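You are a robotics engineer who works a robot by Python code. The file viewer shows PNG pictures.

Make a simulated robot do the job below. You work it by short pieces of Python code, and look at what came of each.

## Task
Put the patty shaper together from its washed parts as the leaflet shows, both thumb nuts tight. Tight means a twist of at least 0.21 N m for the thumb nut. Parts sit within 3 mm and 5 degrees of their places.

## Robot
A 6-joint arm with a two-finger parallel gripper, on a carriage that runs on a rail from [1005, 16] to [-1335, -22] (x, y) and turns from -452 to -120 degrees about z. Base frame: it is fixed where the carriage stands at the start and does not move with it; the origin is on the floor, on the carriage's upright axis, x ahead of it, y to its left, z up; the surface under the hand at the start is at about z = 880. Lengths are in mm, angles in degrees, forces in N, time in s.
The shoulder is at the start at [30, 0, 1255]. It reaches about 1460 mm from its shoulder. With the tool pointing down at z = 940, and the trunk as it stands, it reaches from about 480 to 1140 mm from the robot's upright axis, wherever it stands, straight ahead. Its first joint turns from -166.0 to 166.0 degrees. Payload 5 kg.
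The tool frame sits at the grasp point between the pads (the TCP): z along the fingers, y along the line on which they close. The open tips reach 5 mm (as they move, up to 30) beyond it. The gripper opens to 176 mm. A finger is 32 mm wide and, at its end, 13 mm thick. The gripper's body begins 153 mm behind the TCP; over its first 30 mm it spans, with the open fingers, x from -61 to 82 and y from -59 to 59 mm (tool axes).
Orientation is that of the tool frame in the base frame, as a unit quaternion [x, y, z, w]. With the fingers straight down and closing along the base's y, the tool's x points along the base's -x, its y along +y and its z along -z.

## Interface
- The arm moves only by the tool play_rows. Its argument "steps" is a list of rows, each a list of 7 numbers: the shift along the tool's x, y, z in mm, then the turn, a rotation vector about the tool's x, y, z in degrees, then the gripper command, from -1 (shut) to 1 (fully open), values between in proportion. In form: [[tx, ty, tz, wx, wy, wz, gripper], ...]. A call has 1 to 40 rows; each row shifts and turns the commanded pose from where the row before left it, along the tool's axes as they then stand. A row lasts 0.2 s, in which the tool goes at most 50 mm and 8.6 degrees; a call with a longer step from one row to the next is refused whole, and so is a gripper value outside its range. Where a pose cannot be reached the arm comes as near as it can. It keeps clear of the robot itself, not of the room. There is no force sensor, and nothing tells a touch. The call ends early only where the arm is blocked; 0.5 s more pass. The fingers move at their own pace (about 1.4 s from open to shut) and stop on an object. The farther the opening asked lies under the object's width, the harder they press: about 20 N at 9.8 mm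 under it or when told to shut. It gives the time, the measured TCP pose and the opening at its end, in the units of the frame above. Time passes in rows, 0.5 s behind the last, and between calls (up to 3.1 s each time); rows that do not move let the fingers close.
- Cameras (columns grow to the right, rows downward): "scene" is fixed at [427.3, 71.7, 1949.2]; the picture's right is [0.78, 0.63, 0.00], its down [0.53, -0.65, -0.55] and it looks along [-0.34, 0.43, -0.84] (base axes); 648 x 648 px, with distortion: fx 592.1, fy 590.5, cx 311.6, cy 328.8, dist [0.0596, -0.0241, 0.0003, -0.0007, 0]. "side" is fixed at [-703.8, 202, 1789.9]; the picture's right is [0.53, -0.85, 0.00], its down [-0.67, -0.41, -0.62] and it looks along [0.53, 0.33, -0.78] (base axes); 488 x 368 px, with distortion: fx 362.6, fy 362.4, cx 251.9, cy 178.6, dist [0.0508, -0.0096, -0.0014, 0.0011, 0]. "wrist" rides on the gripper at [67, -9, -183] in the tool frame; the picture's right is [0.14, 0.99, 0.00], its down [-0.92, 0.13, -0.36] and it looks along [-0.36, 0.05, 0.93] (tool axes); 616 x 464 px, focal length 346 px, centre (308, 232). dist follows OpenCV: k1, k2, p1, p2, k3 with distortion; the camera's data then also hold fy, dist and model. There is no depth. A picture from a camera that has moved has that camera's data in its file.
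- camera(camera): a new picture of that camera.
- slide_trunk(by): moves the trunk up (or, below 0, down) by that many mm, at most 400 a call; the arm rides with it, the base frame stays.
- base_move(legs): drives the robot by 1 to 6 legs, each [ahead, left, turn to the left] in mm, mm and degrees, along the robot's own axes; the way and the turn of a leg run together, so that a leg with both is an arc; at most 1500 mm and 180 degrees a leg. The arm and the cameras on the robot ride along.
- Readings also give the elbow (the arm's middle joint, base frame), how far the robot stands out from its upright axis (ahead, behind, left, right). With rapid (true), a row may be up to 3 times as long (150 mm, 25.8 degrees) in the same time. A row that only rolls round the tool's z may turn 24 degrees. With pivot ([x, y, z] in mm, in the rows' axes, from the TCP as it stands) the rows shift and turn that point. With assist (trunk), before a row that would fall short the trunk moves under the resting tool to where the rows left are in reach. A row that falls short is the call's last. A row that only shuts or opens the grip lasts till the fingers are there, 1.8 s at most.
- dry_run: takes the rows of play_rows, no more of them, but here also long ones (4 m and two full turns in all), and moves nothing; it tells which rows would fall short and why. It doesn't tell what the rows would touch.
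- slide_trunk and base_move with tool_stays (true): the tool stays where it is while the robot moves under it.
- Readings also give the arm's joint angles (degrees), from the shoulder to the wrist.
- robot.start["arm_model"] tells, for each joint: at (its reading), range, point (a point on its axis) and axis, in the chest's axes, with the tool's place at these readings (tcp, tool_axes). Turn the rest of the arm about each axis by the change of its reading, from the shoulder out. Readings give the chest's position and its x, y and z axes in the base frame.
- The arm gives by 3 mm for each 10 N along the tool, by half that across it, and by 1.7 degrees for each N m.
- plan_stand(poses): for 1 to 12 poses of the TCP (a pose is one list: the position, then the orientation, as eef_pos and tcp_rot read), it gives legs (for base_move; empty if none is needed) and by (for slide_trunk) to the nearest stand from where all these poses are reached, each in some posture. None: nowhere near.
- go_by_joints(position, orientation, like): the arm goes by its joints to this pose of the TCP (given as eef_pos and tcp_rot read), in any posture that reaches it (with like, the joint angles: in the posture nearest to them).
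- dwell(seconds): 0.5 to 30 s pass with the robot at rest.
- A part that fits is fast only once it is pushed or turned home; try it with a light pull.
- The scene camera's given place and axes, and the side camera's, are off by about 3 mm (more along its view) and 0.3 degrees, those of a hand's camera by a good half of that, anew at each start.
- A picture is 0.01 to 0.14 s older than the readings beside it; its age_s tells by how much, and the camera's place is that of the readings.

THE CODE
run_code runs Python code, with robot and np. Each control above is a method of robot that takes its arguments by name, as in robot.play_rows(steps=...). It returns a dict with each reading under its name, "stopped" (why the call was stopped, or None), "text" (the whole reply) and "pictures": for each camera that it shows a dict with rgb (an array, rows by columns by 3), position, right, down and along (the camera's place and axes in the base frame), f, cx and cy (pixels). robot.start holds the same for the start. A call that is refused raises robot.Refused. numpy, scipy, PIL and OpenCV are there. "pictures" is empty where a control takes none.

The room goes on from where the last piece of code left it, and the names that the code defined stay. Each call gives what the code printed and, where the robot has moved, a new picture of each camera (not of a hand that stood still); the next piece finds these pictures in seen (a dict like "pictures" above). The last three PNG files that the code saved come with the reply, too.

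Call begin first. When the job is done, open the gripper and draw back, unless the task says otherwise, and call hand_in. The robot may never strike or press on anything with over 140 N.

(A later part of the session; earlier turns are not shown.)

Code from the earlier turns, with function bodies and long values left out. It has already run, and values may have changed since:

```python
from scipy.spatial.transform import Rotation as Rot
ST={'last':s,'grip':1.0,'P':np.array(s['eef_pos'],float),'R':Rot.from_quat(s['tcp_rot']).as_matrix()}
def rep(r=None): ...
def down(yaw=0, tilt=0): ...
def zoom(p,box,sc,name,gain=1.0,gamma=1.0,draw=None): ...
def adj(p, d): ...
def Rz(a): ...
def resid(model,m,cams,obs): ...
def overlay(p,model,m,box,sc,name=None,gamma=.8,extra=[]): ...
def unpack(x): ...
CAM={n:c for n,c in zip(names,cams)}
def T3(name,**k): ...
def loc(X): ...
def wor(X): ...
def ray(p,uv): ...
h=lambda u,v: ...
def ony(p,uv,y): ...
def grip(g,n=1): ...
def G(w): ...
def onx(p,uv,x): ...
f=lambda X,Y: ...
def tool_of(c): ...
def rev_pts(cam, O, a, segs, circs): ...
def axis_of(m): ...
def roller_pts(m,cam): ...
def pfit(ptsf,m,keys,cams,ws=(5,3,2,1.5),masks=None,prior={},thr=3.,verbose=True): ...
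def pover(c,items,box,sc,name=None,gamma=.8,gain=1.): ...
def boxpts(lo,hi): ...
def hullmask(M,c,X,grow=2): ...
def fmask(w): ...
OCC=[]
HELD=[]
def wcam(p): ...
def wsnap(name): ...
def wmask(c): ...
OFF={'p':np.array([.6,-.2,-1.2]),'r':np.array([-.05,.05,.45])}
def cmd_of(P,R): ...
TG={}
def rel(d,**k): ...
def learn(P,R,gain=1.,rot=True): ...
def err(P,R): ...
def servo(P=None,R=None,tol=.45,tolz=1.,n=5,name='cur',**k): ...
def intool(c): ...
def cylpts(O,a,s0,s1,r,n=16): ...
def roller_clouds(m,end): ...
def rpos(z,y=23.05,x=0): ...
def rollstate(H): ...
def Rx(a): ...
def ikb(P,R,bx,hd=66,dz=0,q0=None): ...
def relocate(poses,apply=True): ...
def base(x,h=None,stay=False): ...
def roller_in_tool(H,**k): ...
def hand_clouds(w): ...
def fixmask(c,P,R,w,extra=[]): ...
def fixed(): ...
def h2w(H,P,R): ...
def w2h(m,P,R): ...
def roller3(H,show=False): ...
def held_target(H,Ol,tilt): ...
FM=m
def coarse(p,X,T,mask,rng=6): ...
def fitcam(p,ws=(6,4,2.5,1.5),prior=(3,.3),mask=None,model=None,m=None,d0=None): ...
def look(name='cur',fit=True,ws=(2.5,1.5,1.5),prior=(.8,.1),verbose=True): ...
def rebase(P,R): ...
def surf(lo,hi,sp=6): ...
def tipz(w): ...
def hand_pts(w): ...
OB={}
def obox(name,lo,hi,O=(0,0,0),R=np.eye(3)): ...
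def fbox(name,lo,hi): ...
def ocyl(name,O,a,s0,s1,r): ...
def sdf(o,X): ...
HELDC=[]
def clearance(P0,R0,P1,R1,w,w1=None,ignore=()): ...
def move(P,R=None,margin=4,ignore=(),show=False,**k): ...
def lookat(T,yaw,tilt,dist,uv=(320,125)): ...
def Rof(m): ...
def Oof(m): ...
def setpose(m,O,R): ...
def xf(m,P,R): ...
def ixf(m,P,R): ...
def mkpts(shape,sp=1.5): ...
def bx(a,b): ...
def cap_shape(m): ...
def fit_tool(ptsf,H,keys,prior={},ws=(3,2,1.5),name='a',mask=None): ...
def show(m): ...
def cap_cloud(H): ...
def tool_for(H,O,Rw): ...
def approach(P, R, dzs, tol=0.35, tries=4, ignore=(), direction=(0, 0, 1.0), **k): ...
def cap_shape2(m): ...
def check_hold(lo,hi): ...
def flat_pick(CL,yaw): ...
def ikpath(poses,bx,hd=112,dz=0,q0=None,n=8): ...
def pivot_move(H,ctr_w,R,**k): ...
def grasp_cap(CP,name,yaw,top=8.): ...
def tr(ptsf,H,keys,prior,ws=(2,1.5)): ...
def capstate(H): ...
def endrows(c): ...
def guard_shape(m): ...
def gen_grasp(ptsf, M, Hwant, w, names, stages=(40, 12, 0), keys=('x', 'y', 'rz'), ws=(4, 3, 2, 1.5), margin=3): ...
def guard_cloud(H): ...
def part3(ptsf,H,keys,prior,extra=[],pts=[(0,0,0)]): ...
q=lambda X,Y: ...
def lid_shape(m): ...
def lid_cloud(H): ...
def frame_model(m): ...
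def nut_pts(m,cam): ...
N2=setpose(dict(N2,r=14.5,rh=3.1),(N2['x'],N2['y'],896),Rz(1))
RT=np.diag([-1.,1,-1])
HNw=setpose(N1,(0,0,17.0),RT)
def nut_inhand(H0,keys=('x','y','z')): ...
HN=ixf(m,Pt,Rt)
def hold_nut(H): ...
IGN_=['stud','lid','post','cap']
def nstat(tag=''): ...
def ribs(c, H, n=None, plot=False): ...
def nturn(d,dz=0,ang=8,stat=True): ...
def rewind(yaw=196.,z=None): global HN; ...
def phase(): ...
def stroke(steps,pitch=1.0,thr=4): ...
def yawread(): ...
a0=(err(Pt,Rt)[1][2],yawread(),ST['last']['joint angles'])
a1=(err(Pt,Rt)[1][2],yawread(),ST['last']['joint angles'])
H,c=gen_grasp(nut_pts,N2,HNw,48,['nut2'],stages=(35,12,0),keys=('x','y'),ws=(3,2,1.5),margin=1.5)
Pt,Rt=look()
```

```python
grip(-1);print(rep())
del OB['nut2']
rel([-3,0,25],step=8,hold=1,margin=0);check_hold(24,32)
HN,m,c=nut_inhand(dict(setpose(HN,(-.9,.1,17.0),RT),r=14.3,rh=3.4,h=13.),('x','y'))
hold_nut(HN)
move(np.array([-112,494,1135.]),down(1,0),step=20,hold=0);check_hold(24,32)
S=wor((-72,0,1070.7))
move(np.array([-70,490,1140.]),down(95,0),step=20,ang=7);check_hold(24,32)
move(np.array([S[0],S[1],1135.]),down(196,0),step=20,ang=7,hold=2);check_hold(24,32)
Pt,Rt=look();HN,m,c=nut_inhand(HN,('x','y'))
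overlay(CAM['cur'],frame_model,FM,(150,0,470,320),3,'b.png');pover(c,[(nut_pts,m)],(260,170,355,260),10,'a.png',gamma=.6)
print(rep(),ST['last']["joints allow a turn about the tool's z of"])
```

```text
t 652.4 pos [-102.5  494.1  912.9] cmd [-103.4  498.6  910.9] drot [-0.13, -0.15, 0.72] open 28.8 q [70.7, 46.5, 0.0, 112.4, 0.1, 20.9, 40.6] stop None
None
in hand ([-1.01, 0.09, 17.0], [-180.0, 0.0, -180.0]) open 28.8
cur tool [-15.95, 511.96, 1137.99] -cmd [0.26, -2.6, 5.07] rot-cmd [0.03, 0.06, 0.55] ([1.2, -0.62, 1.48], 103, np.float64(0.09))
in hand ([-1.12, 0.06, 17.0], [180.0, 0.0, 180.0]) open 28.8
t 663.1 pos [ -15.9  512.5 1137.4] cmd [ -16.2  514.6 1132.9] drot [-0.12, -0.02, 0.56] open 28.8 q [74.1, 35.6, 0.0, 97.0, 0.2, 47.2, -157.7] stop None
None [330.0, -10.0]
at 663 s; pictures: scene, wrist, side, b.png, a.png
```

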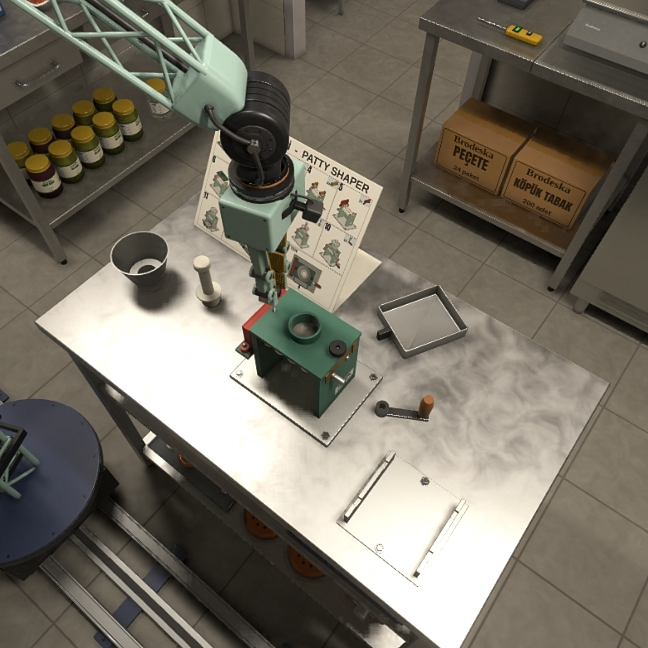

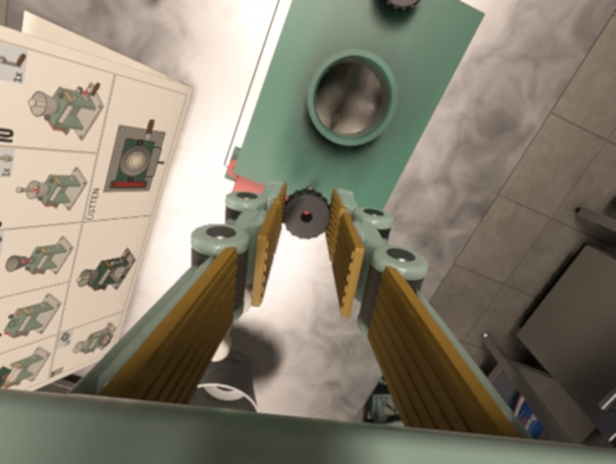

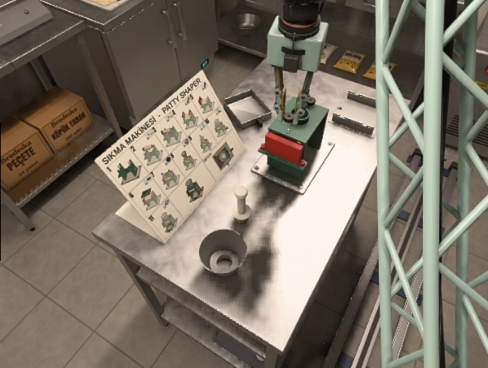

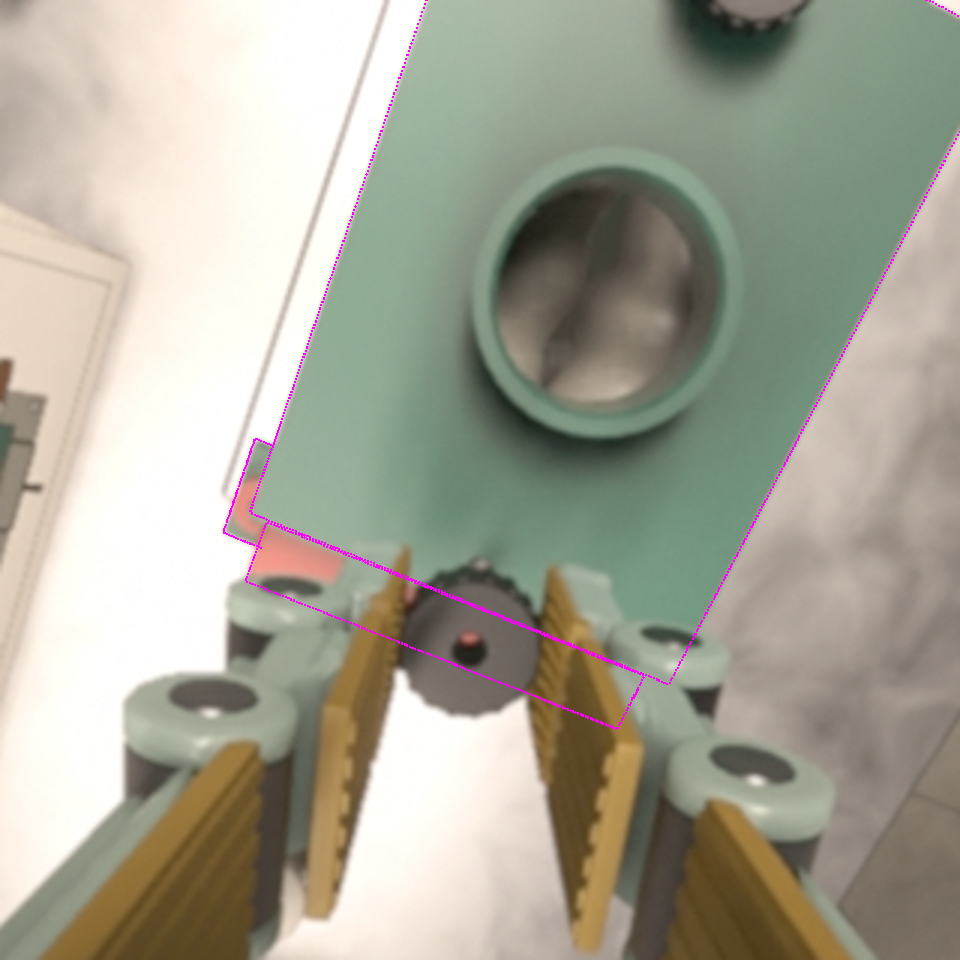

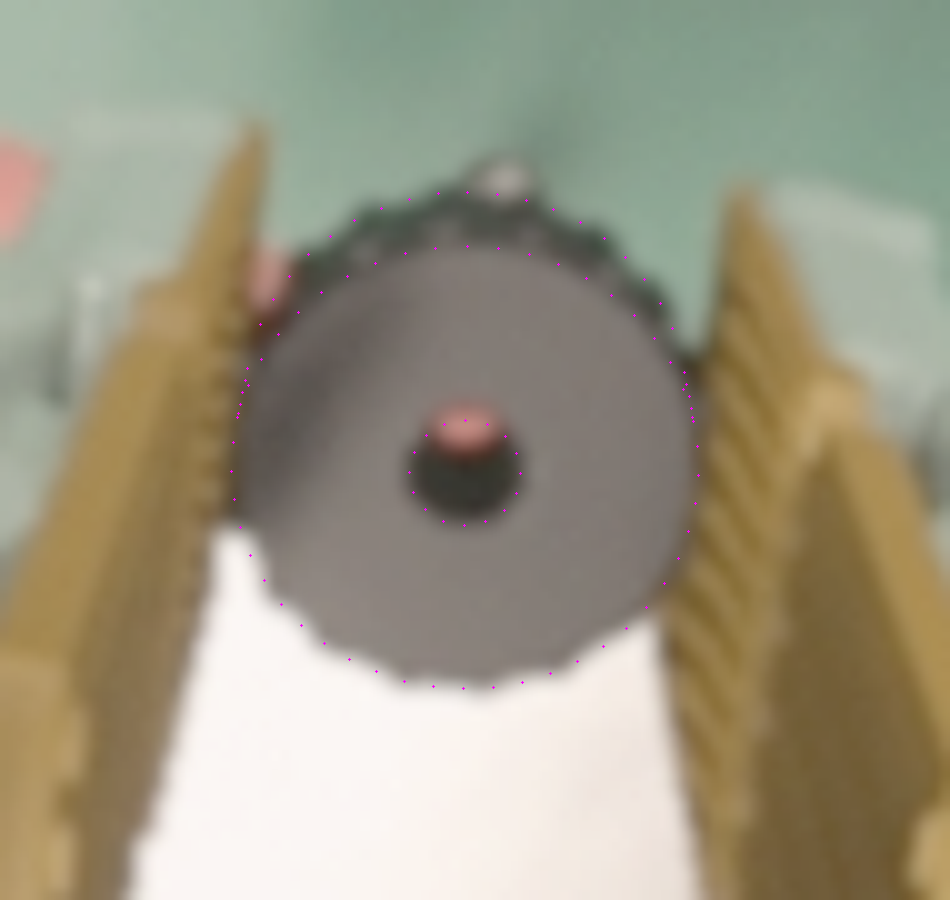

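```python
hb=np.array([-1.07,0.07,32.5])
Rn=down(196,0);Pn=S-Rn@hb
Pt,Rt=approach(Pn,Rn,[20,13,8,3],tol=.3,ignore=IGN_)
print(loc(Pt+Rt@hb))
for dz in [0,-3,-6,-9,-11.5]:
    move(Pn+[0,0,dz],Rn,step=3,hold=1,ignore=IGN_,margin=1)
    Pt,Rt,e,er=nstat(dz)
    if e[2]>2.6: break
c=CAM['cur'];zoom(c,(260,150,355,260),9,'a.png',gamma=.6);print(rep())
```

```text
dz 20 err [-0.75, 1.36, 2.71] [0.31, -0.05, 0.1] ([0.57, 0.85, 1.25], 98, np.float64(0.08))
 dz 13 err [-0.77, 0.26, 0.22] [-0.25, -0.32, 0.01] ([0.68, -0.94, 1.03], 94, np.float64(0.07))
 dz 8 err [1.17, 0.11, 0.02] [0.15, -0.07, 0.03] ([0.18, -0.48, 0.78], 96, np.float64(0.06))
 dz 3 err [0.29, -0.81, 0.23] [-0.0, 0.34, 0.07] ([0.86, 0.23, -0.6], 97, np.float64(0.05))
 dz 3 err [-0.66, -0.14, 0.22] [0.23, -0.09, -0.46] ([0.37, -0.4, 0.52], 95, np.float64(0.06))
 dz 3 err [-0.45, 0.83, -0.97] [-0.53, 0.13, 0.09] ([-0.02, -0.64, 1.46], 96, np.float64(0.06))
 dz 3 err [-0.84, -1.01, -0.01] [0.19, 0.01, 0.06] ([-0.15, -0.46, -0.09], 96, np.float64(0.06))
 dz 3 err [-0.17, 0.53, 0.85] [0.12, -0.06, 0.08] ([0.16, -0.51, 0.08], 95, np.float64(0.06))
[ -72.1    0.6 1074.5]
0 bottom [-72.3, 0.3, 1070.38] err [-0.33, 0.2, -0.32] [0.17, -0.06, 0.05] hand [-0.87, 0.03, 16.33] open 28.8 q6 -157.8 (97, np.float64(0.06))
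-3 bottom [-72.07, 0.22, 1068.43] err [-0.03, 0.2, 0.73] [0.04, 0.08, 0.06] hand [-0.81, 0.07, 16.14] open 28.8 q6 -157.8 (97, np.float64(0.07))
-6 bottom [-72.23, 0.16, 1065.02] err [-0.26, 0.11, 0.32] [0.08, -0.05, 0.05] hand [-0.75, 0.06, 15.7] open 28.8 q6 -157.8 (101, np.float64(0.07))
-9 bottom [-72.37, -0.16, 1062.9] err [-0.33, -0.17, 1.2] [0.01, 0.06, 0.07] hand [-0.95, -0.15, 15.91] open 28.8 q6 -157.7 (101, np.float64(0.05))
-11.5 bottom [-72.41, -0.17, 1062.9] err [-0.35, -0.17, 3.7] [-0.0, 0.09, 0.07] hand [-0.95, -0.08, 15.94] open 28.8 q6 -157.7 (101, np.float64(0.06))
t 673.3 pos [ -14.7  510.1 1096.3] cmd [ -13.6  514.1 1087.1] drot [0.01, 0.13, 0.41] open 28.8 q [74.2, 38.2, 0.0, 98.2, 0.1, 43.8, -157.7] stop None
None
at 673 s; pictures: scene, wrist, side, a.png
```

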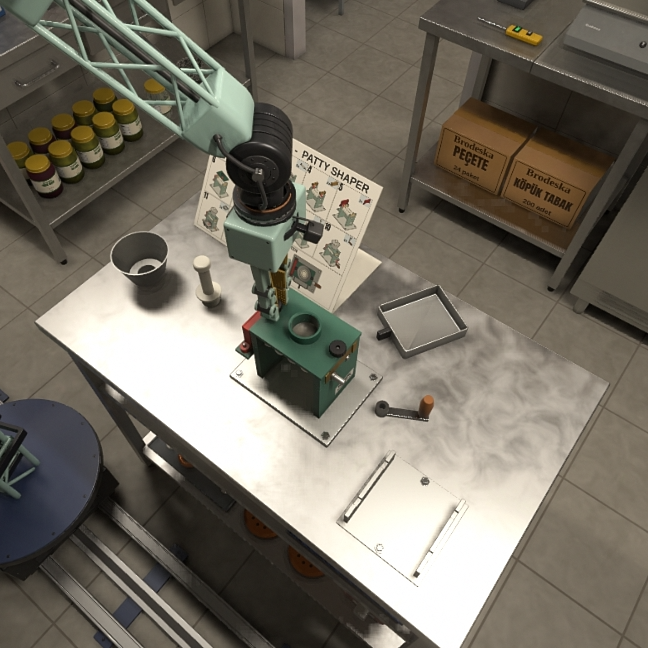

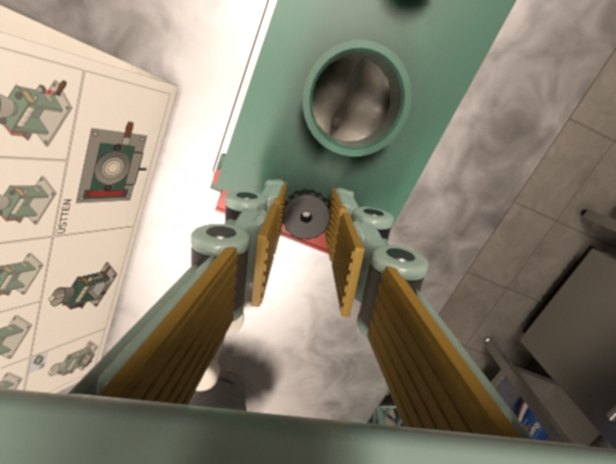

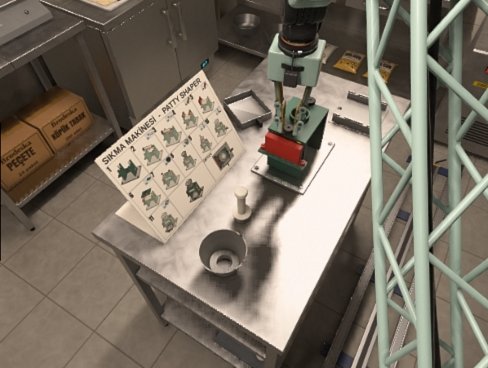

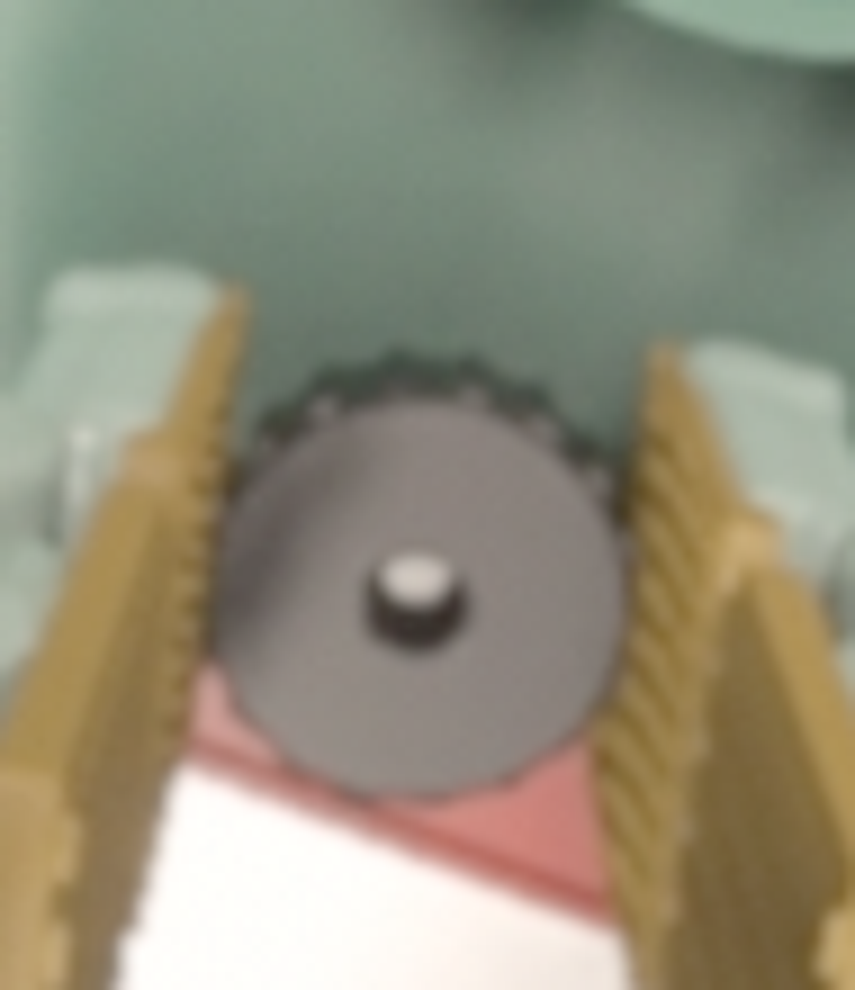

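```python
NS={'yaw':196.,'z':1062.0,'S':S.copy()}
OFF['p'][2]=2.5
move(np.array([S[0],S[1],NS['z']])-Rn@hb,Rn,step=3,hold=1,ignore=IGN_+['wall'],margin=1);nstat('start');print(rep())
stroke((50,50,50,50,50,50,24),pitch=1.2,thr=99)
print(rep(),ST['last']["joints allow a turn about the tool's z of"])
c=CAM['cur'];zoom(c,(260,150,355,260),9,'a.png',gamma=.6)
```

```text
start bottom [-72.4, -0.19, 1062.91] err [-0.32, -0.18, 0.91] [-0.02, 0.12, 0.06] hand [-1.02, -0.13, 16.1] open 28.8 q6 -157.7 (101, np.float64(0.05))
t 674.0 pos [ -14.7  510.2 1096.4] cmd [ -13.6  514.1 1092. ] drot [0.01, 0.13, 0.41] open 28.8 q [74.2, 38.1, 0.0, 98.3, 0.1, 43.8, -157.7] stop None
None
 yaw 146 bottom [-72.4, -0.1, 1062.7] lag cam 0.04 read 0.49 open 28.8 z 1095.1 phase -1.5 change -0.4 [5.4, 5.0, -4.2, -4.0, -1.4]
 yaw 96 bottom [-71.9, 0.3, 1062.4] lag cam 0.16 read 0.51 open 28.8 z 1094.9 phase -0.3 change 1.3 [-5.5, -7.0, -10.0, 8.6, -0.8]
 yaw 46 bottom [-72.1, 0.2, 1062.4] lag cam -0.05 read 0.33 open 28.8 z 1095.1 phase -2.2 change -2.0 [5.1, 6.2, -5.8, -5.0, -2.2]
 yaw -4 bottom [-71.5, 0.5, 1062.0] lag cam 0.09 read 0.42 open 28.8 z 1095.0 phase -3.2 change -1.0 [4.3, 4.6, -7.6, -6.8, -2.1]
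 yaw -54 bottom [-71.6, -0.1, 1062.3] lag cam 0.10 read 0.43 open 28.8 z 1094.6 phase -3.9 change -0.6 [3.2, 1.9, -7.2, -7.4, -2.6]
 yaw -104 bottom [-72.0, -0.7, 1062.3] lag cam 0.23 read 0.62 open 28.8 z 1094.4 phase -5.0 change -1.1 [3.2, 3.3, 8.4, -8.8, -4.1]
 yaw -128 bottom [-72.4, -0.4, 1062.8] lag cam 0.32 read 0.64 open 28.8 z 1094.3 phase -5.4 change -0.4 [2.3, 3.3, 8.1, -9.3, -2.9]
t 685.7 pos [ -13.7  510.7 1094.3] cmd [ -14.   514.6 1090.9] drot [0.17, 0.0, 0.64] open 28.8 q [74.2, 38.0, 0.0, 98.5, 0.2, 43.3, 166.0] stop None
None [0.0, -340.0]
at 686 s; pictures: scene, wrist, side, a.png
```

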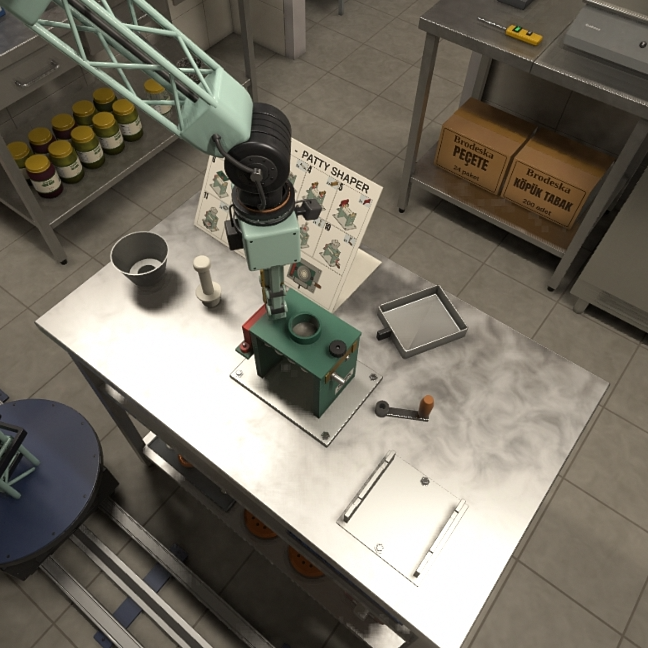

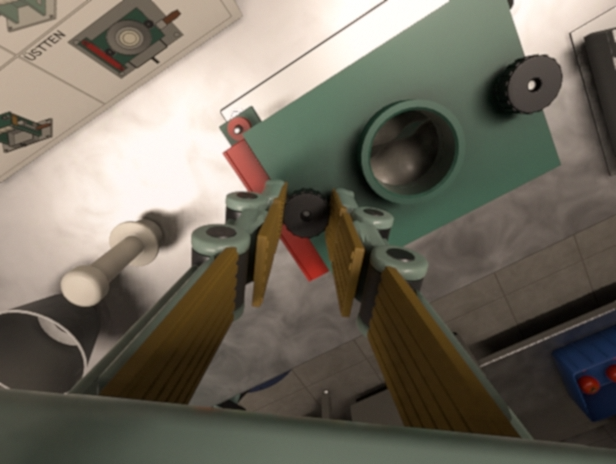

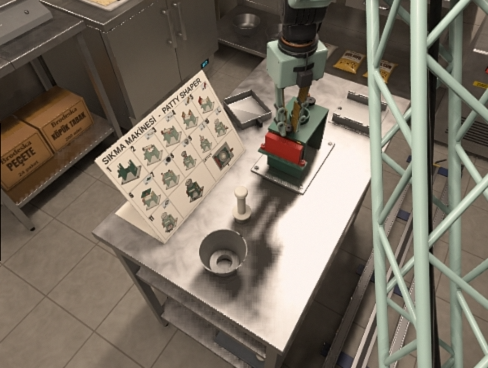

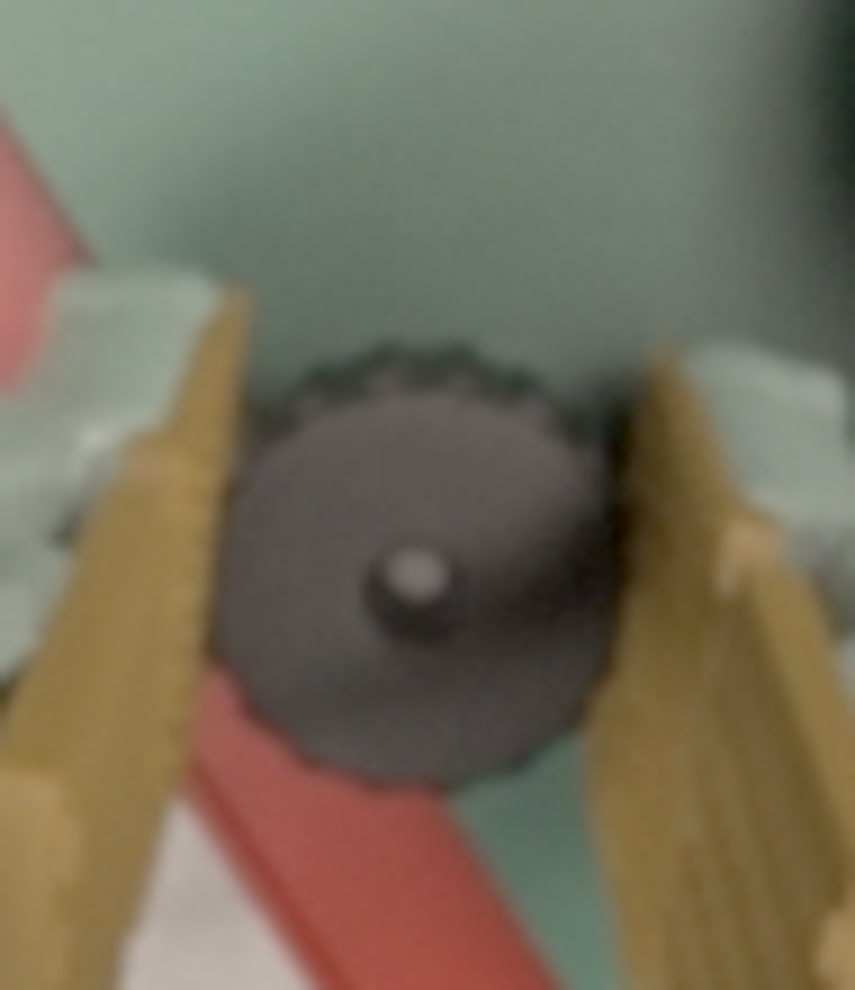

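```python
hb=np.array([0,0,32.5]);HELDC.clear()
rewind(yaw=200.,z=1061.3)
stroke((50,70,70,70,68),pitch=1.2,thr=99)
rewind(yaw=200.,z=1060.2)
stroke((50,70,70,70,68),pitch=1.2,thr=99)
print(rep())
c=CAM['cur'];zoom(c,(260,150,355,260),9,'a.png',gamma=.6)
```

```text
open err [0.4, 0.34, 3.53] [0.02, -0.02, 0.18] (106, np.float64(0.06))
  open err [0.39, 0.2, 0.39] [0.09, -0.05, 0.08] (104, np.float64(0.05))
  nut in tool [-1.1 -0.2 17. ] at [ -72.7    0.1 1077.2]
shut bottom [-71.57, 0.17, 1061.75] err [0.4, 0.13, 0.45] [0.1, -0.04, 0.07] hand [-0.77, -0.11, 15.7] open 28.8 q6 -161.7 (105, np.float64(0.06))
    ribs [[10.2, -8.5], [5.3, -7.4], [4.0, -0.3], [6.7, 0.6], [6.7, 2.8]] read z 1094.2
 yaw 150 bottom [-71.9, -0.5, 1061.4] lag cam -0.05 read 0.54 open 28.8 z 1093.0 phase 3.3 change -0.4 [-8.8, -8.5, 0.5, 0.8, 2.2]
 yaw 80 bottom [-71.4, -0.2, 1059.6] lag cam -0.28 read 0.17 open 28.1 z 1093.6 phase -4.1 change -7.4 [0.2, 0.3, -3.4, -5.4, 0.8]
 yaw 10 bottom [-72.3, 0.4, 1060.1] lag cam -0.08 read 0.54 open 28.1 z 1093.4 phase 1.1 change 5.2 [9.1, 9.8, -4.3, -1.6, -0.3]
 yaw -60 bottom [-71.9, 0.1, 1060.9] lag cam -0.07 read 0.45 open 28.1 z 1094.0 phase -1.7 change -2.7 [6.6, 7.3, 8.4, -5.6, -1.6]
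 yaw -128 bottom [-72.2, -0.1, 1060.8] lag cam -0.11 read 0.35 open 28.1 z 1093.8 phase -2.1 change -0.5 [5.9, 7.0, 8.6, -4.6, -2.9]
  open err [0.08, 0.66, 1.23] [-0.24, -0.18, -0.11] (104, np.float64(0.05))
  open err [-0.37, 0.01, 0.14] [0.14, 0.21, -0.06] (103, np.float64(0.07))
  nut in tool [-0.3 -0.2 17. ] at [ -72.8    0.1 1075.8]
shut bottom [-72.28, -0.15, 1060.43] err [-0.17, -0.22, 0.23] [0.12, 0.2, -0.08] hand [0.09, -0.17, 15.38] open 28.1 q6 -161.7 (104, np.float64(0.06))
    ribs [[11.5, -5.2], [5.4, -4.0], [4.4, 3.7], [6.6, 4.1], [6.5, 5.9]] read z 1092.0
 yaw 150 bottom [-72.6, 0.1, 1060.0] lag cam -0.10 read 0.21 open 28.1 z 1091.8 phase 6.8 change -0.3 [-5.6, -5.2, 4.2, 4.5, 5.7]
 yaw 80 bottom [-71.3, 0.5, 1058.3] lag cam 0.15 read 0.66 open 28.1 z 1091.6 phase 3.7 change -3.1 [4.3, 2.4, -2.1, -2.6, 5.8]
 yaw 10 bottom [-71.8, 0.2, 1059.2] lag cam -0.12 read 0.35 open 28.1 z 1091.4 phase 6.9 change 3.2 [-5.2, -4.3, 3.6, 4.2, 5.4]
 yaw -60 bottom [-71.9, 0.1, 1059.1] lag cam -0.29 read 0.22 open 28.1 z 1091.8 phase 7.1 change 0.2 [0.3, -3.3, 4.8, 5.1, 6.0]
 yaw -128 bottom [-72.2, -0.1, 1059.4] lag cam 0.04 read 0.43 open 28.1 z 1091.6 phase 7.4 change 0.4 [-4.9, -3.8, 4.4, 4.8, 5.5]
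t 730.1 pos [ -16.   510.9 1091.6] cmd [ -14.9  513.  1085.8] drot [-0.09, -0.19, 0.43] open 28.1 q [74.2, 38.1, 0.0, 98.8, 0.1, 42.9, 166.5] stop None
None
at 730 s; pictures: scene, wrist, side, a.png
```

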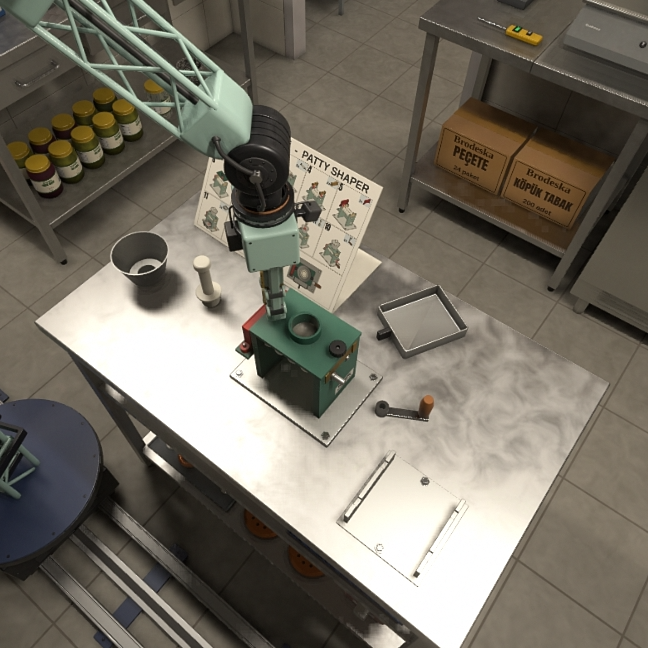

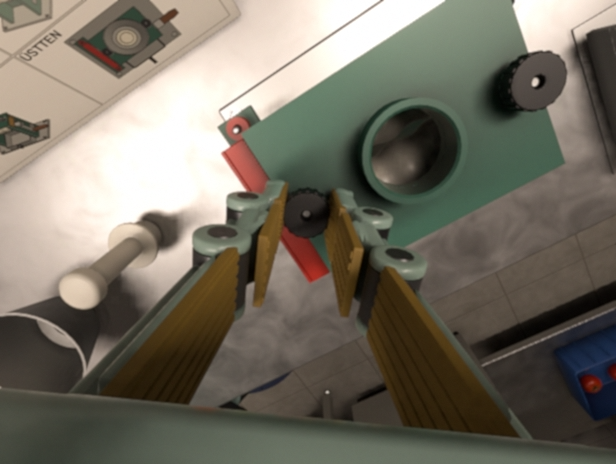

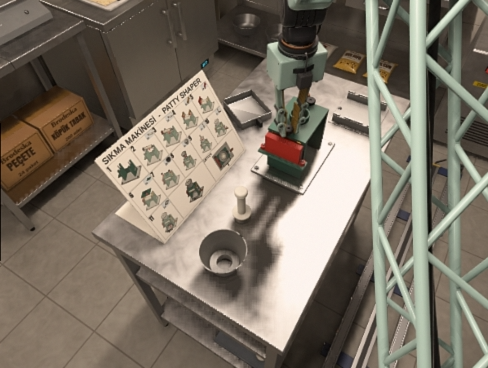

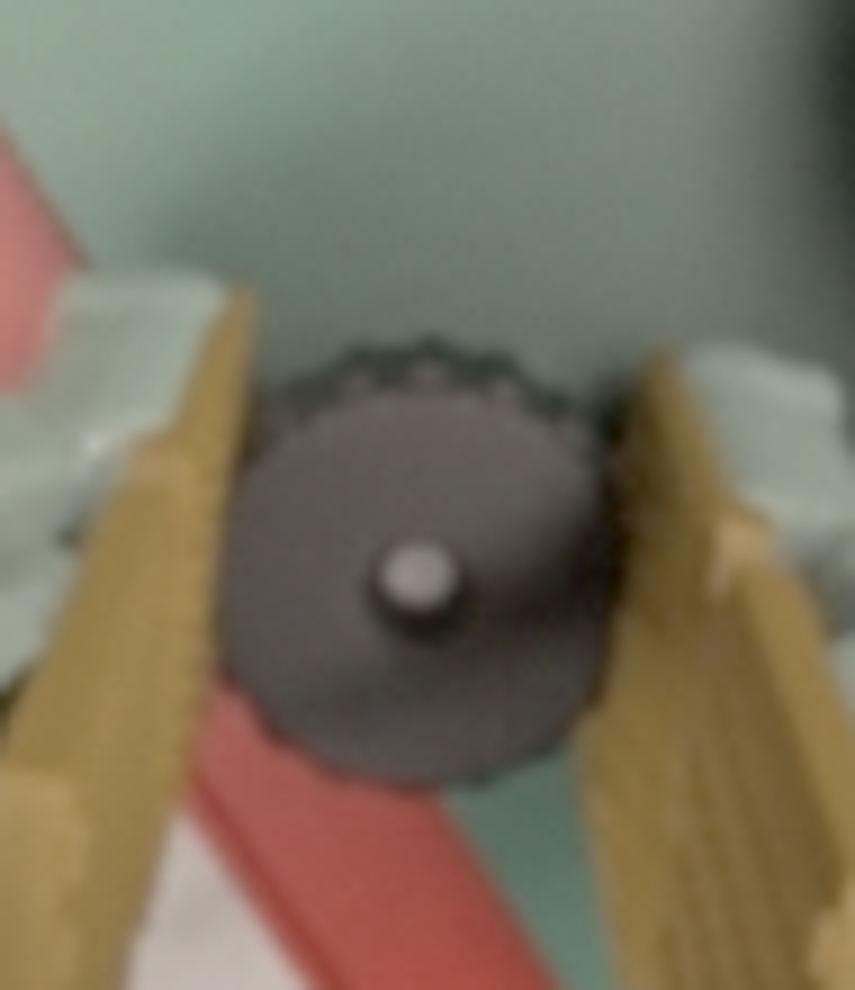

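```python
def rewind(yaw=196.,z=None):
    global HN
    grip(G(42));OFF['p'][2]=min(OFF['p'][2],2.5)
    nturn(NS['yaw']-yaw,0 if z is None else z-NS['z'],stat=False)
    for i in range(3):
        Pt,Rt=look(verbose=False);e,er=err(Pt,Rt);print('  open err',np.round(e,2).tolist(),np.round(er,2).tolist(),ST['fit'][1:])
        if np.abs(e[:2]).max()<.6 and np.abs(er[:2]).max()<.35: break
        learn(Pt,Rt,.7);OFF['p'][2]=min(OFF['p'][2],2.5);move(TG['P'],TG['R'],hold=1,ignore=IGN_+['wall'],margin=1)
    c=CAM['cur'];m=pfit(nut_pts,xf(HN,Pt,Rt),['x','y'],[c],masks=[fmask(c['open'])],ws=(2,1.5,1.2),verbose=False);HN=ixf(m,Pt,Rt);print('  nut in tool',Oof(HN).round(2),'at',loc(Oof(m)).round(2))
    grip(-1);nstat('shut');print('    ribs',np.array(ribs(CAM['cur'],HN,18)).tolist(),'read z %.1f'%ST['last']['eef_pos'][2])
rewind(yaw=200.,z=1058.5)
stroke((50,70,70,70,68),pitch=.8,thr=99)
rewind(yaw=200.,z=1057.5)
stroke((30,30,50,50,30,30,30,30,30),pitch=.5,thr=99)
print(rep())
c=CAM['cur'];zoom(c,(260,150,355,260),9,'a.png',gamma=.6)
```

```text
open err [0.69, 0.22, 5.73] [-0.04, 0.21, 0.05] (107, np.float64(0.06))
  open err [-0.22, -0.1, 5.88] [0.23, -0.17, -0.09] (103, np.float64(0.06))
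  nut in tool [ 0.9 -0.2 17. ] at [ -71.4    0.4 1079.9]
shut bottom [-71.72, 0.14, 1063.93] err [0.18, 0.03, 5.43] [0.21, -0.16, -0.09] hand [0.32, -0.18, 17.16] open 27.9 q6 -161.6 (106, np.float64(0.08))
    ribs [[7.5, 2.9], [1.4, 8.6], [6.4, -7.9], [5.5, -7.8], [6.7, -5.0]] read z 1095.7
 yaw 150 bottom [-72.1, -0.3, 1063.5] lag cam -0.10 read 0.39 open 27.9 z 1096.9 phase -4.5 change -0.1 [2.7, 4.0, -7.7, -7.7, -4.5]
 yaw 80 bottom [-71.2, -0.1, 1061.9] lag cam -0.01 read 0.45 open 27.9 z 1096.8 phase -4.8 change -0.2 [-8.2, 7.9, 3.6, 3.7, -4.5]
 yaw 10 bottom [-72.4, 0.1, 1062.8] lag cam -0.32 read 0.16 open 27.9 z 1095.6 phase -4.5 change 0.3 [3.3, 5.1, -8.2, -8.5, -4.9]
 yaw -60 bottom [-72.1, 0.6, 1063.1] lag cam -0.29 read 0.10 open 27.9 z 1095.5 phase -4.6 change -0.1 [2.2, 0.5, -7.8, -8.2, -4.3]
 yaw -128 bottom [-72.1, 0.2, 1063.2] lag cam -0.31 read 0.11 open 27.9 z 1094.8 phase -4.0 change 0.6 [3.3, 7.3, -7.8, -7.6, -3.9]
  open err [-0.12, -0.91, 5.69] [0.09, 0.03, -0.3] (104, np.float64(0.06))
  open err [0.12, 0.59, 5.58] [0.04, 0.03, -0.24] (104, np.float64(0.06))
  nut in tool [ 0.2 -0.1 17. ] at [ -71.7    0.7 1078.6]
shut bottom [-71.8, 0.09, 1063.17] err [0.23, 0.11, 5.67] [-0.02, 0.07, 0.26] hand [0.25, -0.19, 17.27] open 28.3 q6 -161.9 (106, np.float64(0.06))
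    ribs [[11.0, -8.3], [6.9, -7.3], [4.0, 0.2], [6.6, 1.0], [3.1, 5.3]] read z 1095.3
 yaw 170 bottom [-72.2, -0.2, 1062.9] lag cam -0.08 read 0.09 open 28.3 z 1096.6 phase 4.3 change 0.1 [-8.5, -7.8, 1.1, 1.6, 5.3]
 yaw 140 bottom [-72.1, -0.1, 1062.8] lag cam 0.02 read 0.32 open 28.3 z 1096.5 phase 4.3 change -0.1 [-8.4, -8.2, 1.7, 1.8, 5.1]
 yaw 90 bottom [-72.1, -0.2, 1062.0] lag cam 0.47 read 0.63 open 28.3 z 1096.5 phase -8.1 change 7.6 [1.3, 1.5, -5.5, -7.0, 7.3]
 yaw 40 bottom [-72.7, -0.1, 1062.1] lag cam 0.34 read 0.54 open 28.3 z 1094.7 phase 3.9 change -8.0 [-8.7, -7.6, -2.2, 0.6, 5.5]
 yaw 10 bottom [-72.3, 0.0, 1062.6] lag cam 0.46 read 0.74 open 28.3 z 1094.7 phase 3.2 change -0.6 [-9.4, -8.1, -1.7, 0.3, 4.0]
 yaw -20 bottom [-70.8, -0.6, 1063.2] lag cam 0.06 read 0.27 open 28.7 z 1095.7 phase -5.9 change -9.2 [-1.3, -9.7, -9.5, -9.5, -6.2]
 yaw -50 bottom [-71.7, -0.0, 1064.8] lag cam 0.44 read 0.66 open 28.7 z 1097.3 phase 1.0 change 7.0 [-9.9, 9.9, 9.7, 8.8, -6.6]
 yaw -80 bottom [-72.0, -0.4, 1064.9] lag cam 0.03 read 0.44 open 28.7 z 1097.8 phase -8.5 change -9.5 [-0.3, 0.6, 0.7, 0.2, 9.0]
 yaw -110 bottom [-71.8, -0.2, 1064.7] lag cam 0.12 read 0.51 open 28.7 z 1097.7 phase 4.0 change -7.6 [-8.3, -7.4, -6.1, -0.3, 6.7]
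t 777.0 pos [ -14.9  510.6 1097.7] cmd [ -15.3  513.5 1087.1] drot [-0.21, 0.03, 0.51] open 28.7 q [74.2, 37.9, 0.0, 98.5, 0.0, 43.7, 148.3] stop None
None
at 777 s; pictures: scene, wrist, side, a.png
```

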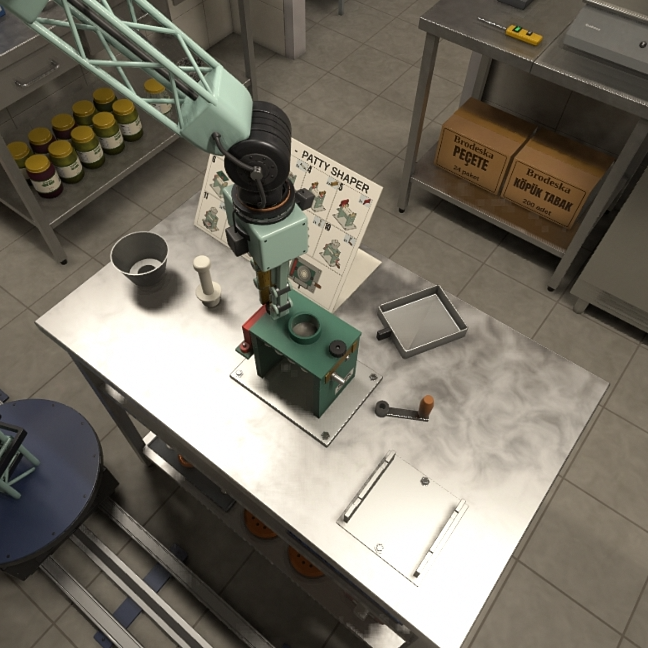

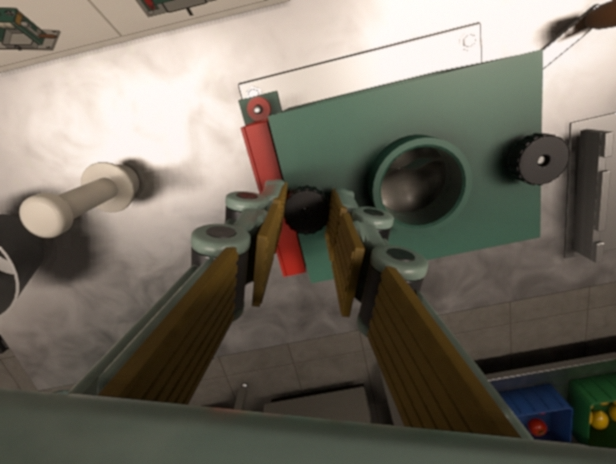

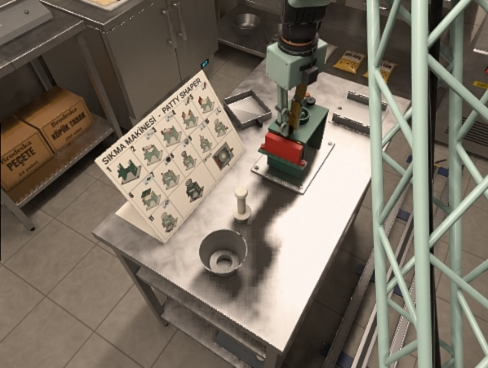

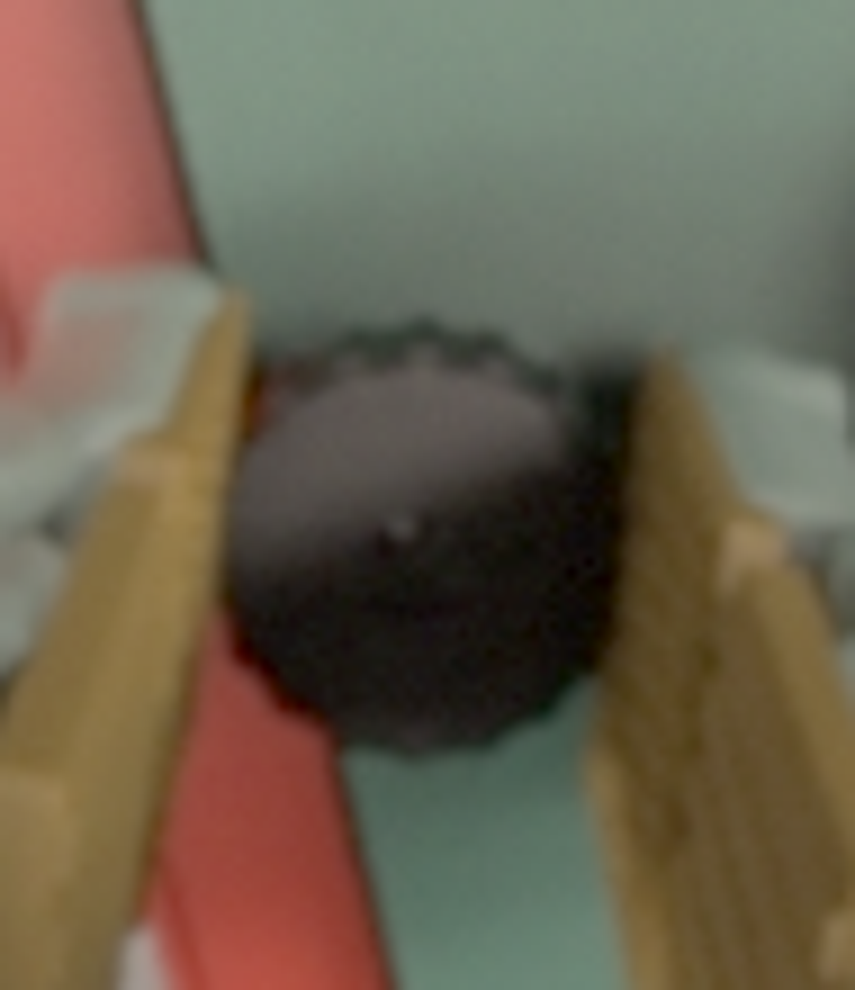

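```python
grip(G(42),2)
nturn(NS['yaw']-196,0,stat=False);NS['z']=1056.8
move(np.array([S[0],S[1],NS['z']])-down(196,0)@hb,down(196,0),hold=1,ignore=IGN_+['wall'],margin=1)
for i in range(6):
    Pt,Rt=look(verbose=False);e,er=err(Pt,Rt);print('  open err',np.round(e,2).tolist(),np.round(er,2).tolist(),ST['fit'],ST['last']['eef_pos'],ST['P'].round(1))
    if np.abs(e[:2]).max()<.6 and abs(e[2])<1 and np.abs(er[:2]).max()<.35: break
    learn(Pt,Rt,.6);move(TG['P'],TG['R'],hold=1,ignore=IGN_+['wall'],margin=1)
c=CAM['cur'];sc,sd=fixed()
m=pfit(nut_pts,setpose(HN,wor((-72,0,1072.5)),Rz(0)),['x','y','z'],[c,sc,sd],masks=[fmask(c['open']),fixmask(sc,Pt,Rt,42),fixmask(sd,Pt,Rt,42)],ws=(2,1.5,1.2));HN=ixf(m,Pt,Rt);print(loc(Oof(m)),show(HN))
pover(c,[(nut_pts,m)],(260,170,355,260),10,'a.png',gamma=.6)
```

```text
open err [-0.05, 0.34, 7.37] [-0.05, 0.11, 0.15] ([0.43, -0.5, 1.32], 99, np.float64(0.07)) [-14.9, 510.4, 1095.8] [ -15.3  513.5 1086.8]
  open err [0.19, 0.42, 3.01] [-0.06, 0.14, 0.17] ([0.83, -0.53, 0.31], 98, np.float64(0.06)) [-14.9, 511.6, 1092.0] [ -15.3  513.3 1082.4]
  open err [0.1, 0.47, 1.23] [0.29, -0.3, 0.08] ([-0.15, -0.22, 0.74], 95, np.float64(0.08)) [-15.2, 510.1, 1090.8] [ -15.4  513.  1080.6]
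  open err [0.29, 0.35, 0.43] [-0.02, 0.16, 0.1] ([-0.28, -0.45, 1.08], 95, np.float64(0.06)) [-14.7, 510.4, 1089.8] [ -15.5  512.8 1079.8]
{'x': -14.96, 'y': 509.74, 'z': 1075.93} n 157 med 0.27
[ -72.1   -0.1 1075.9] ([-0.45, 0.38, 13.79], [-179.98, 0.16, 16.1])
at 788 s; pictures: scene, wrist, side, a.png
```

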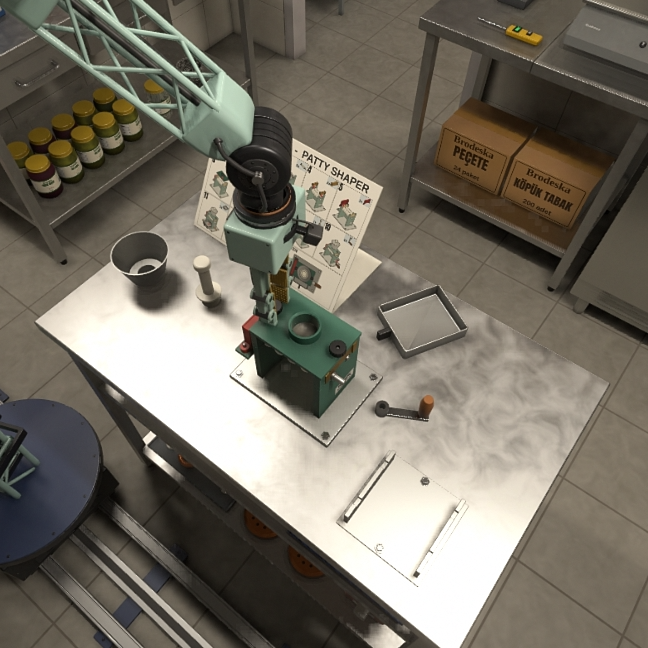

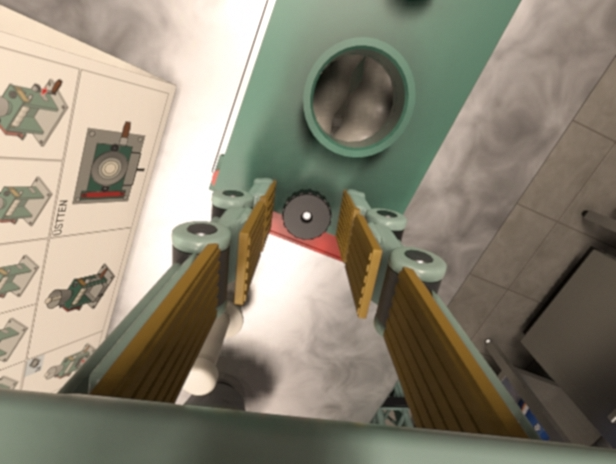

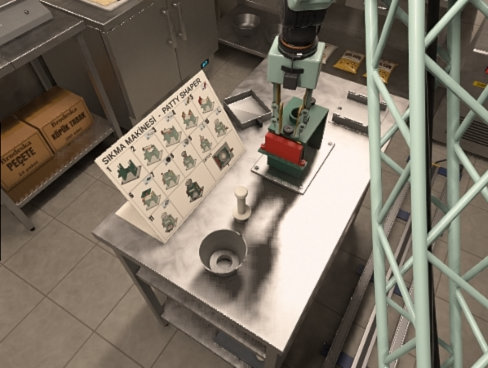

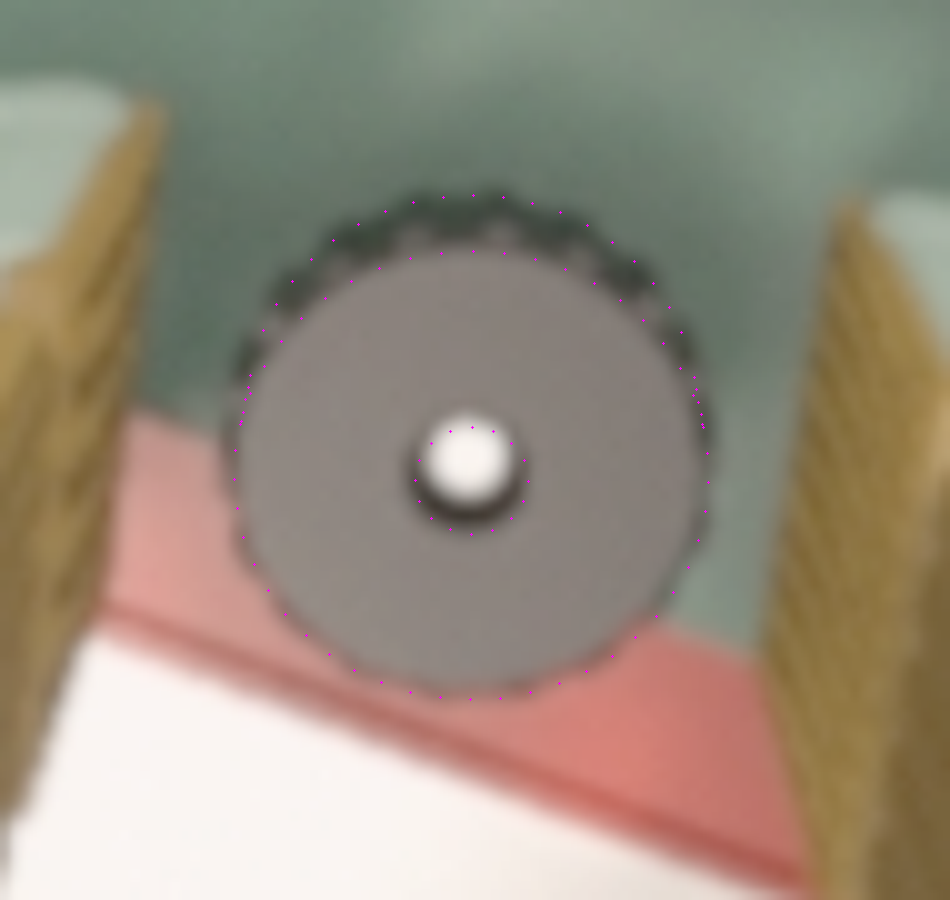

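```python
HN=setpose(HN,(-1.0,0.1,17.),RT)
grip(-1,2);nstat('shut');print(np.array(ribs(CAM['cur'],HN,18)).tolist(),yawread())
stroke((6,6,6,6,6,6,6,6),pitch=0.,thr=99)
Pt,Rt=look(verbose=False);a0=(err(Pt,Rt)[1][2],yawread(),ST['last']['joint angles'])
grip(G(42),2);Pt,Rt=look(verbose=False);a1=(err(Pt,Rt)[1][2],yawread(),ST['last']['joint angles']);print(a0,a1,phase())
c=CAM['cur'];zoom(c,(260,150,355,260),9,'a.png',gamma=.6)
```

```text
shut bottom [-72.07, 0.0, 1057.54] err [0.01, 0.05, 0.73] [-0.07, 0.14, 0.14] hand [-0.36, -0.12, 14.66] open 28.7 q6 -157.7 (99, np.float64(0.06))
[[12.4, -1.4], [6.8, -0.9], [3.5, 7.7], [6.5, 8.5], [7.4, -8.9]] 0.5261811493537816
 yaw 190 bottom [-72.0, 0.1, 1057.8] lag cam 0.64 read 1.10 open 28.7 z 1090.1 phase -9.1 change -0.2 [-1.6, -1.3, 7.9, 8.3, -9.1]
 yaw 184 bottom [-72.2, -0.1, 1057.1] lag cam 0.52 read 1.13 open 28.8 z 1089.9 phase 9.1 change -1.8 [-3.4, -2.9, 5.8, 6.2, 9.3]
 yaw 178 bottom [-72.1, -0.2, 1056.6] lag cam 0.33 read 0.82 open 28.8 z 1089.5 phase 3.5 change -5.6 [-9.4, -8.9, 0.5, 0.5, 3.6]
 yaw 172 bottom [-72.1, -0.1, 1056.7] lag cam 0.24 read 0.86 open 28.8 z 1089.4 phase -1.8 change -5.3 [5.2, 6.5, -4.9, -4.7, -1.6]
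 yaw 166 bottom [-72.0, -0.3, 1056.7] lag cam 0.01 read 0.53 open 28.7 z 1089.4 phase -8.5 change -6.7 [-1.2, 1.3, 8.4, 8.3, -8.8]
 yaw 160 bottom [-71.2, -0.4, 1055.7] lag cam 0.57 read 1.09 open 27.9 z 1089.6 phase -6.9 change 1.6 [2.3, 3.3, 3.8, 3.7, -7.9]
 yaw 154 bottom [-72.0, -0.4, 1056.7] lag cam 0.51 read 1.00 open 28.5 z 1088.9 phase 1.7 change 8.6 [8.9, -9.5, -1.7, -1.5, 1.9]
 yaw 148 bottom [-71.6, -0.7, 1056.6] lag cam 0.35 read 0.86 open 28.8 z 1088.9 phase -3.3 change -5.0 [3.3, -6.7, -6.7, -6.6, -4.1]
(np.float64(0.34486262936948164), np.float64(0.855383884672385), [74.3, 38.4, 0.0, 98.6, 0.1, 43.0, -110.0]) (np.float64(-0.23406025180321074), np.float64(0.38320368180832615), [74.3, 38.4, 0.0, 98.6, 0.1, 43.0, -109.5]) -3.0470050983024453
at 795 s; pictures: scene, wrist, side, a.png
```

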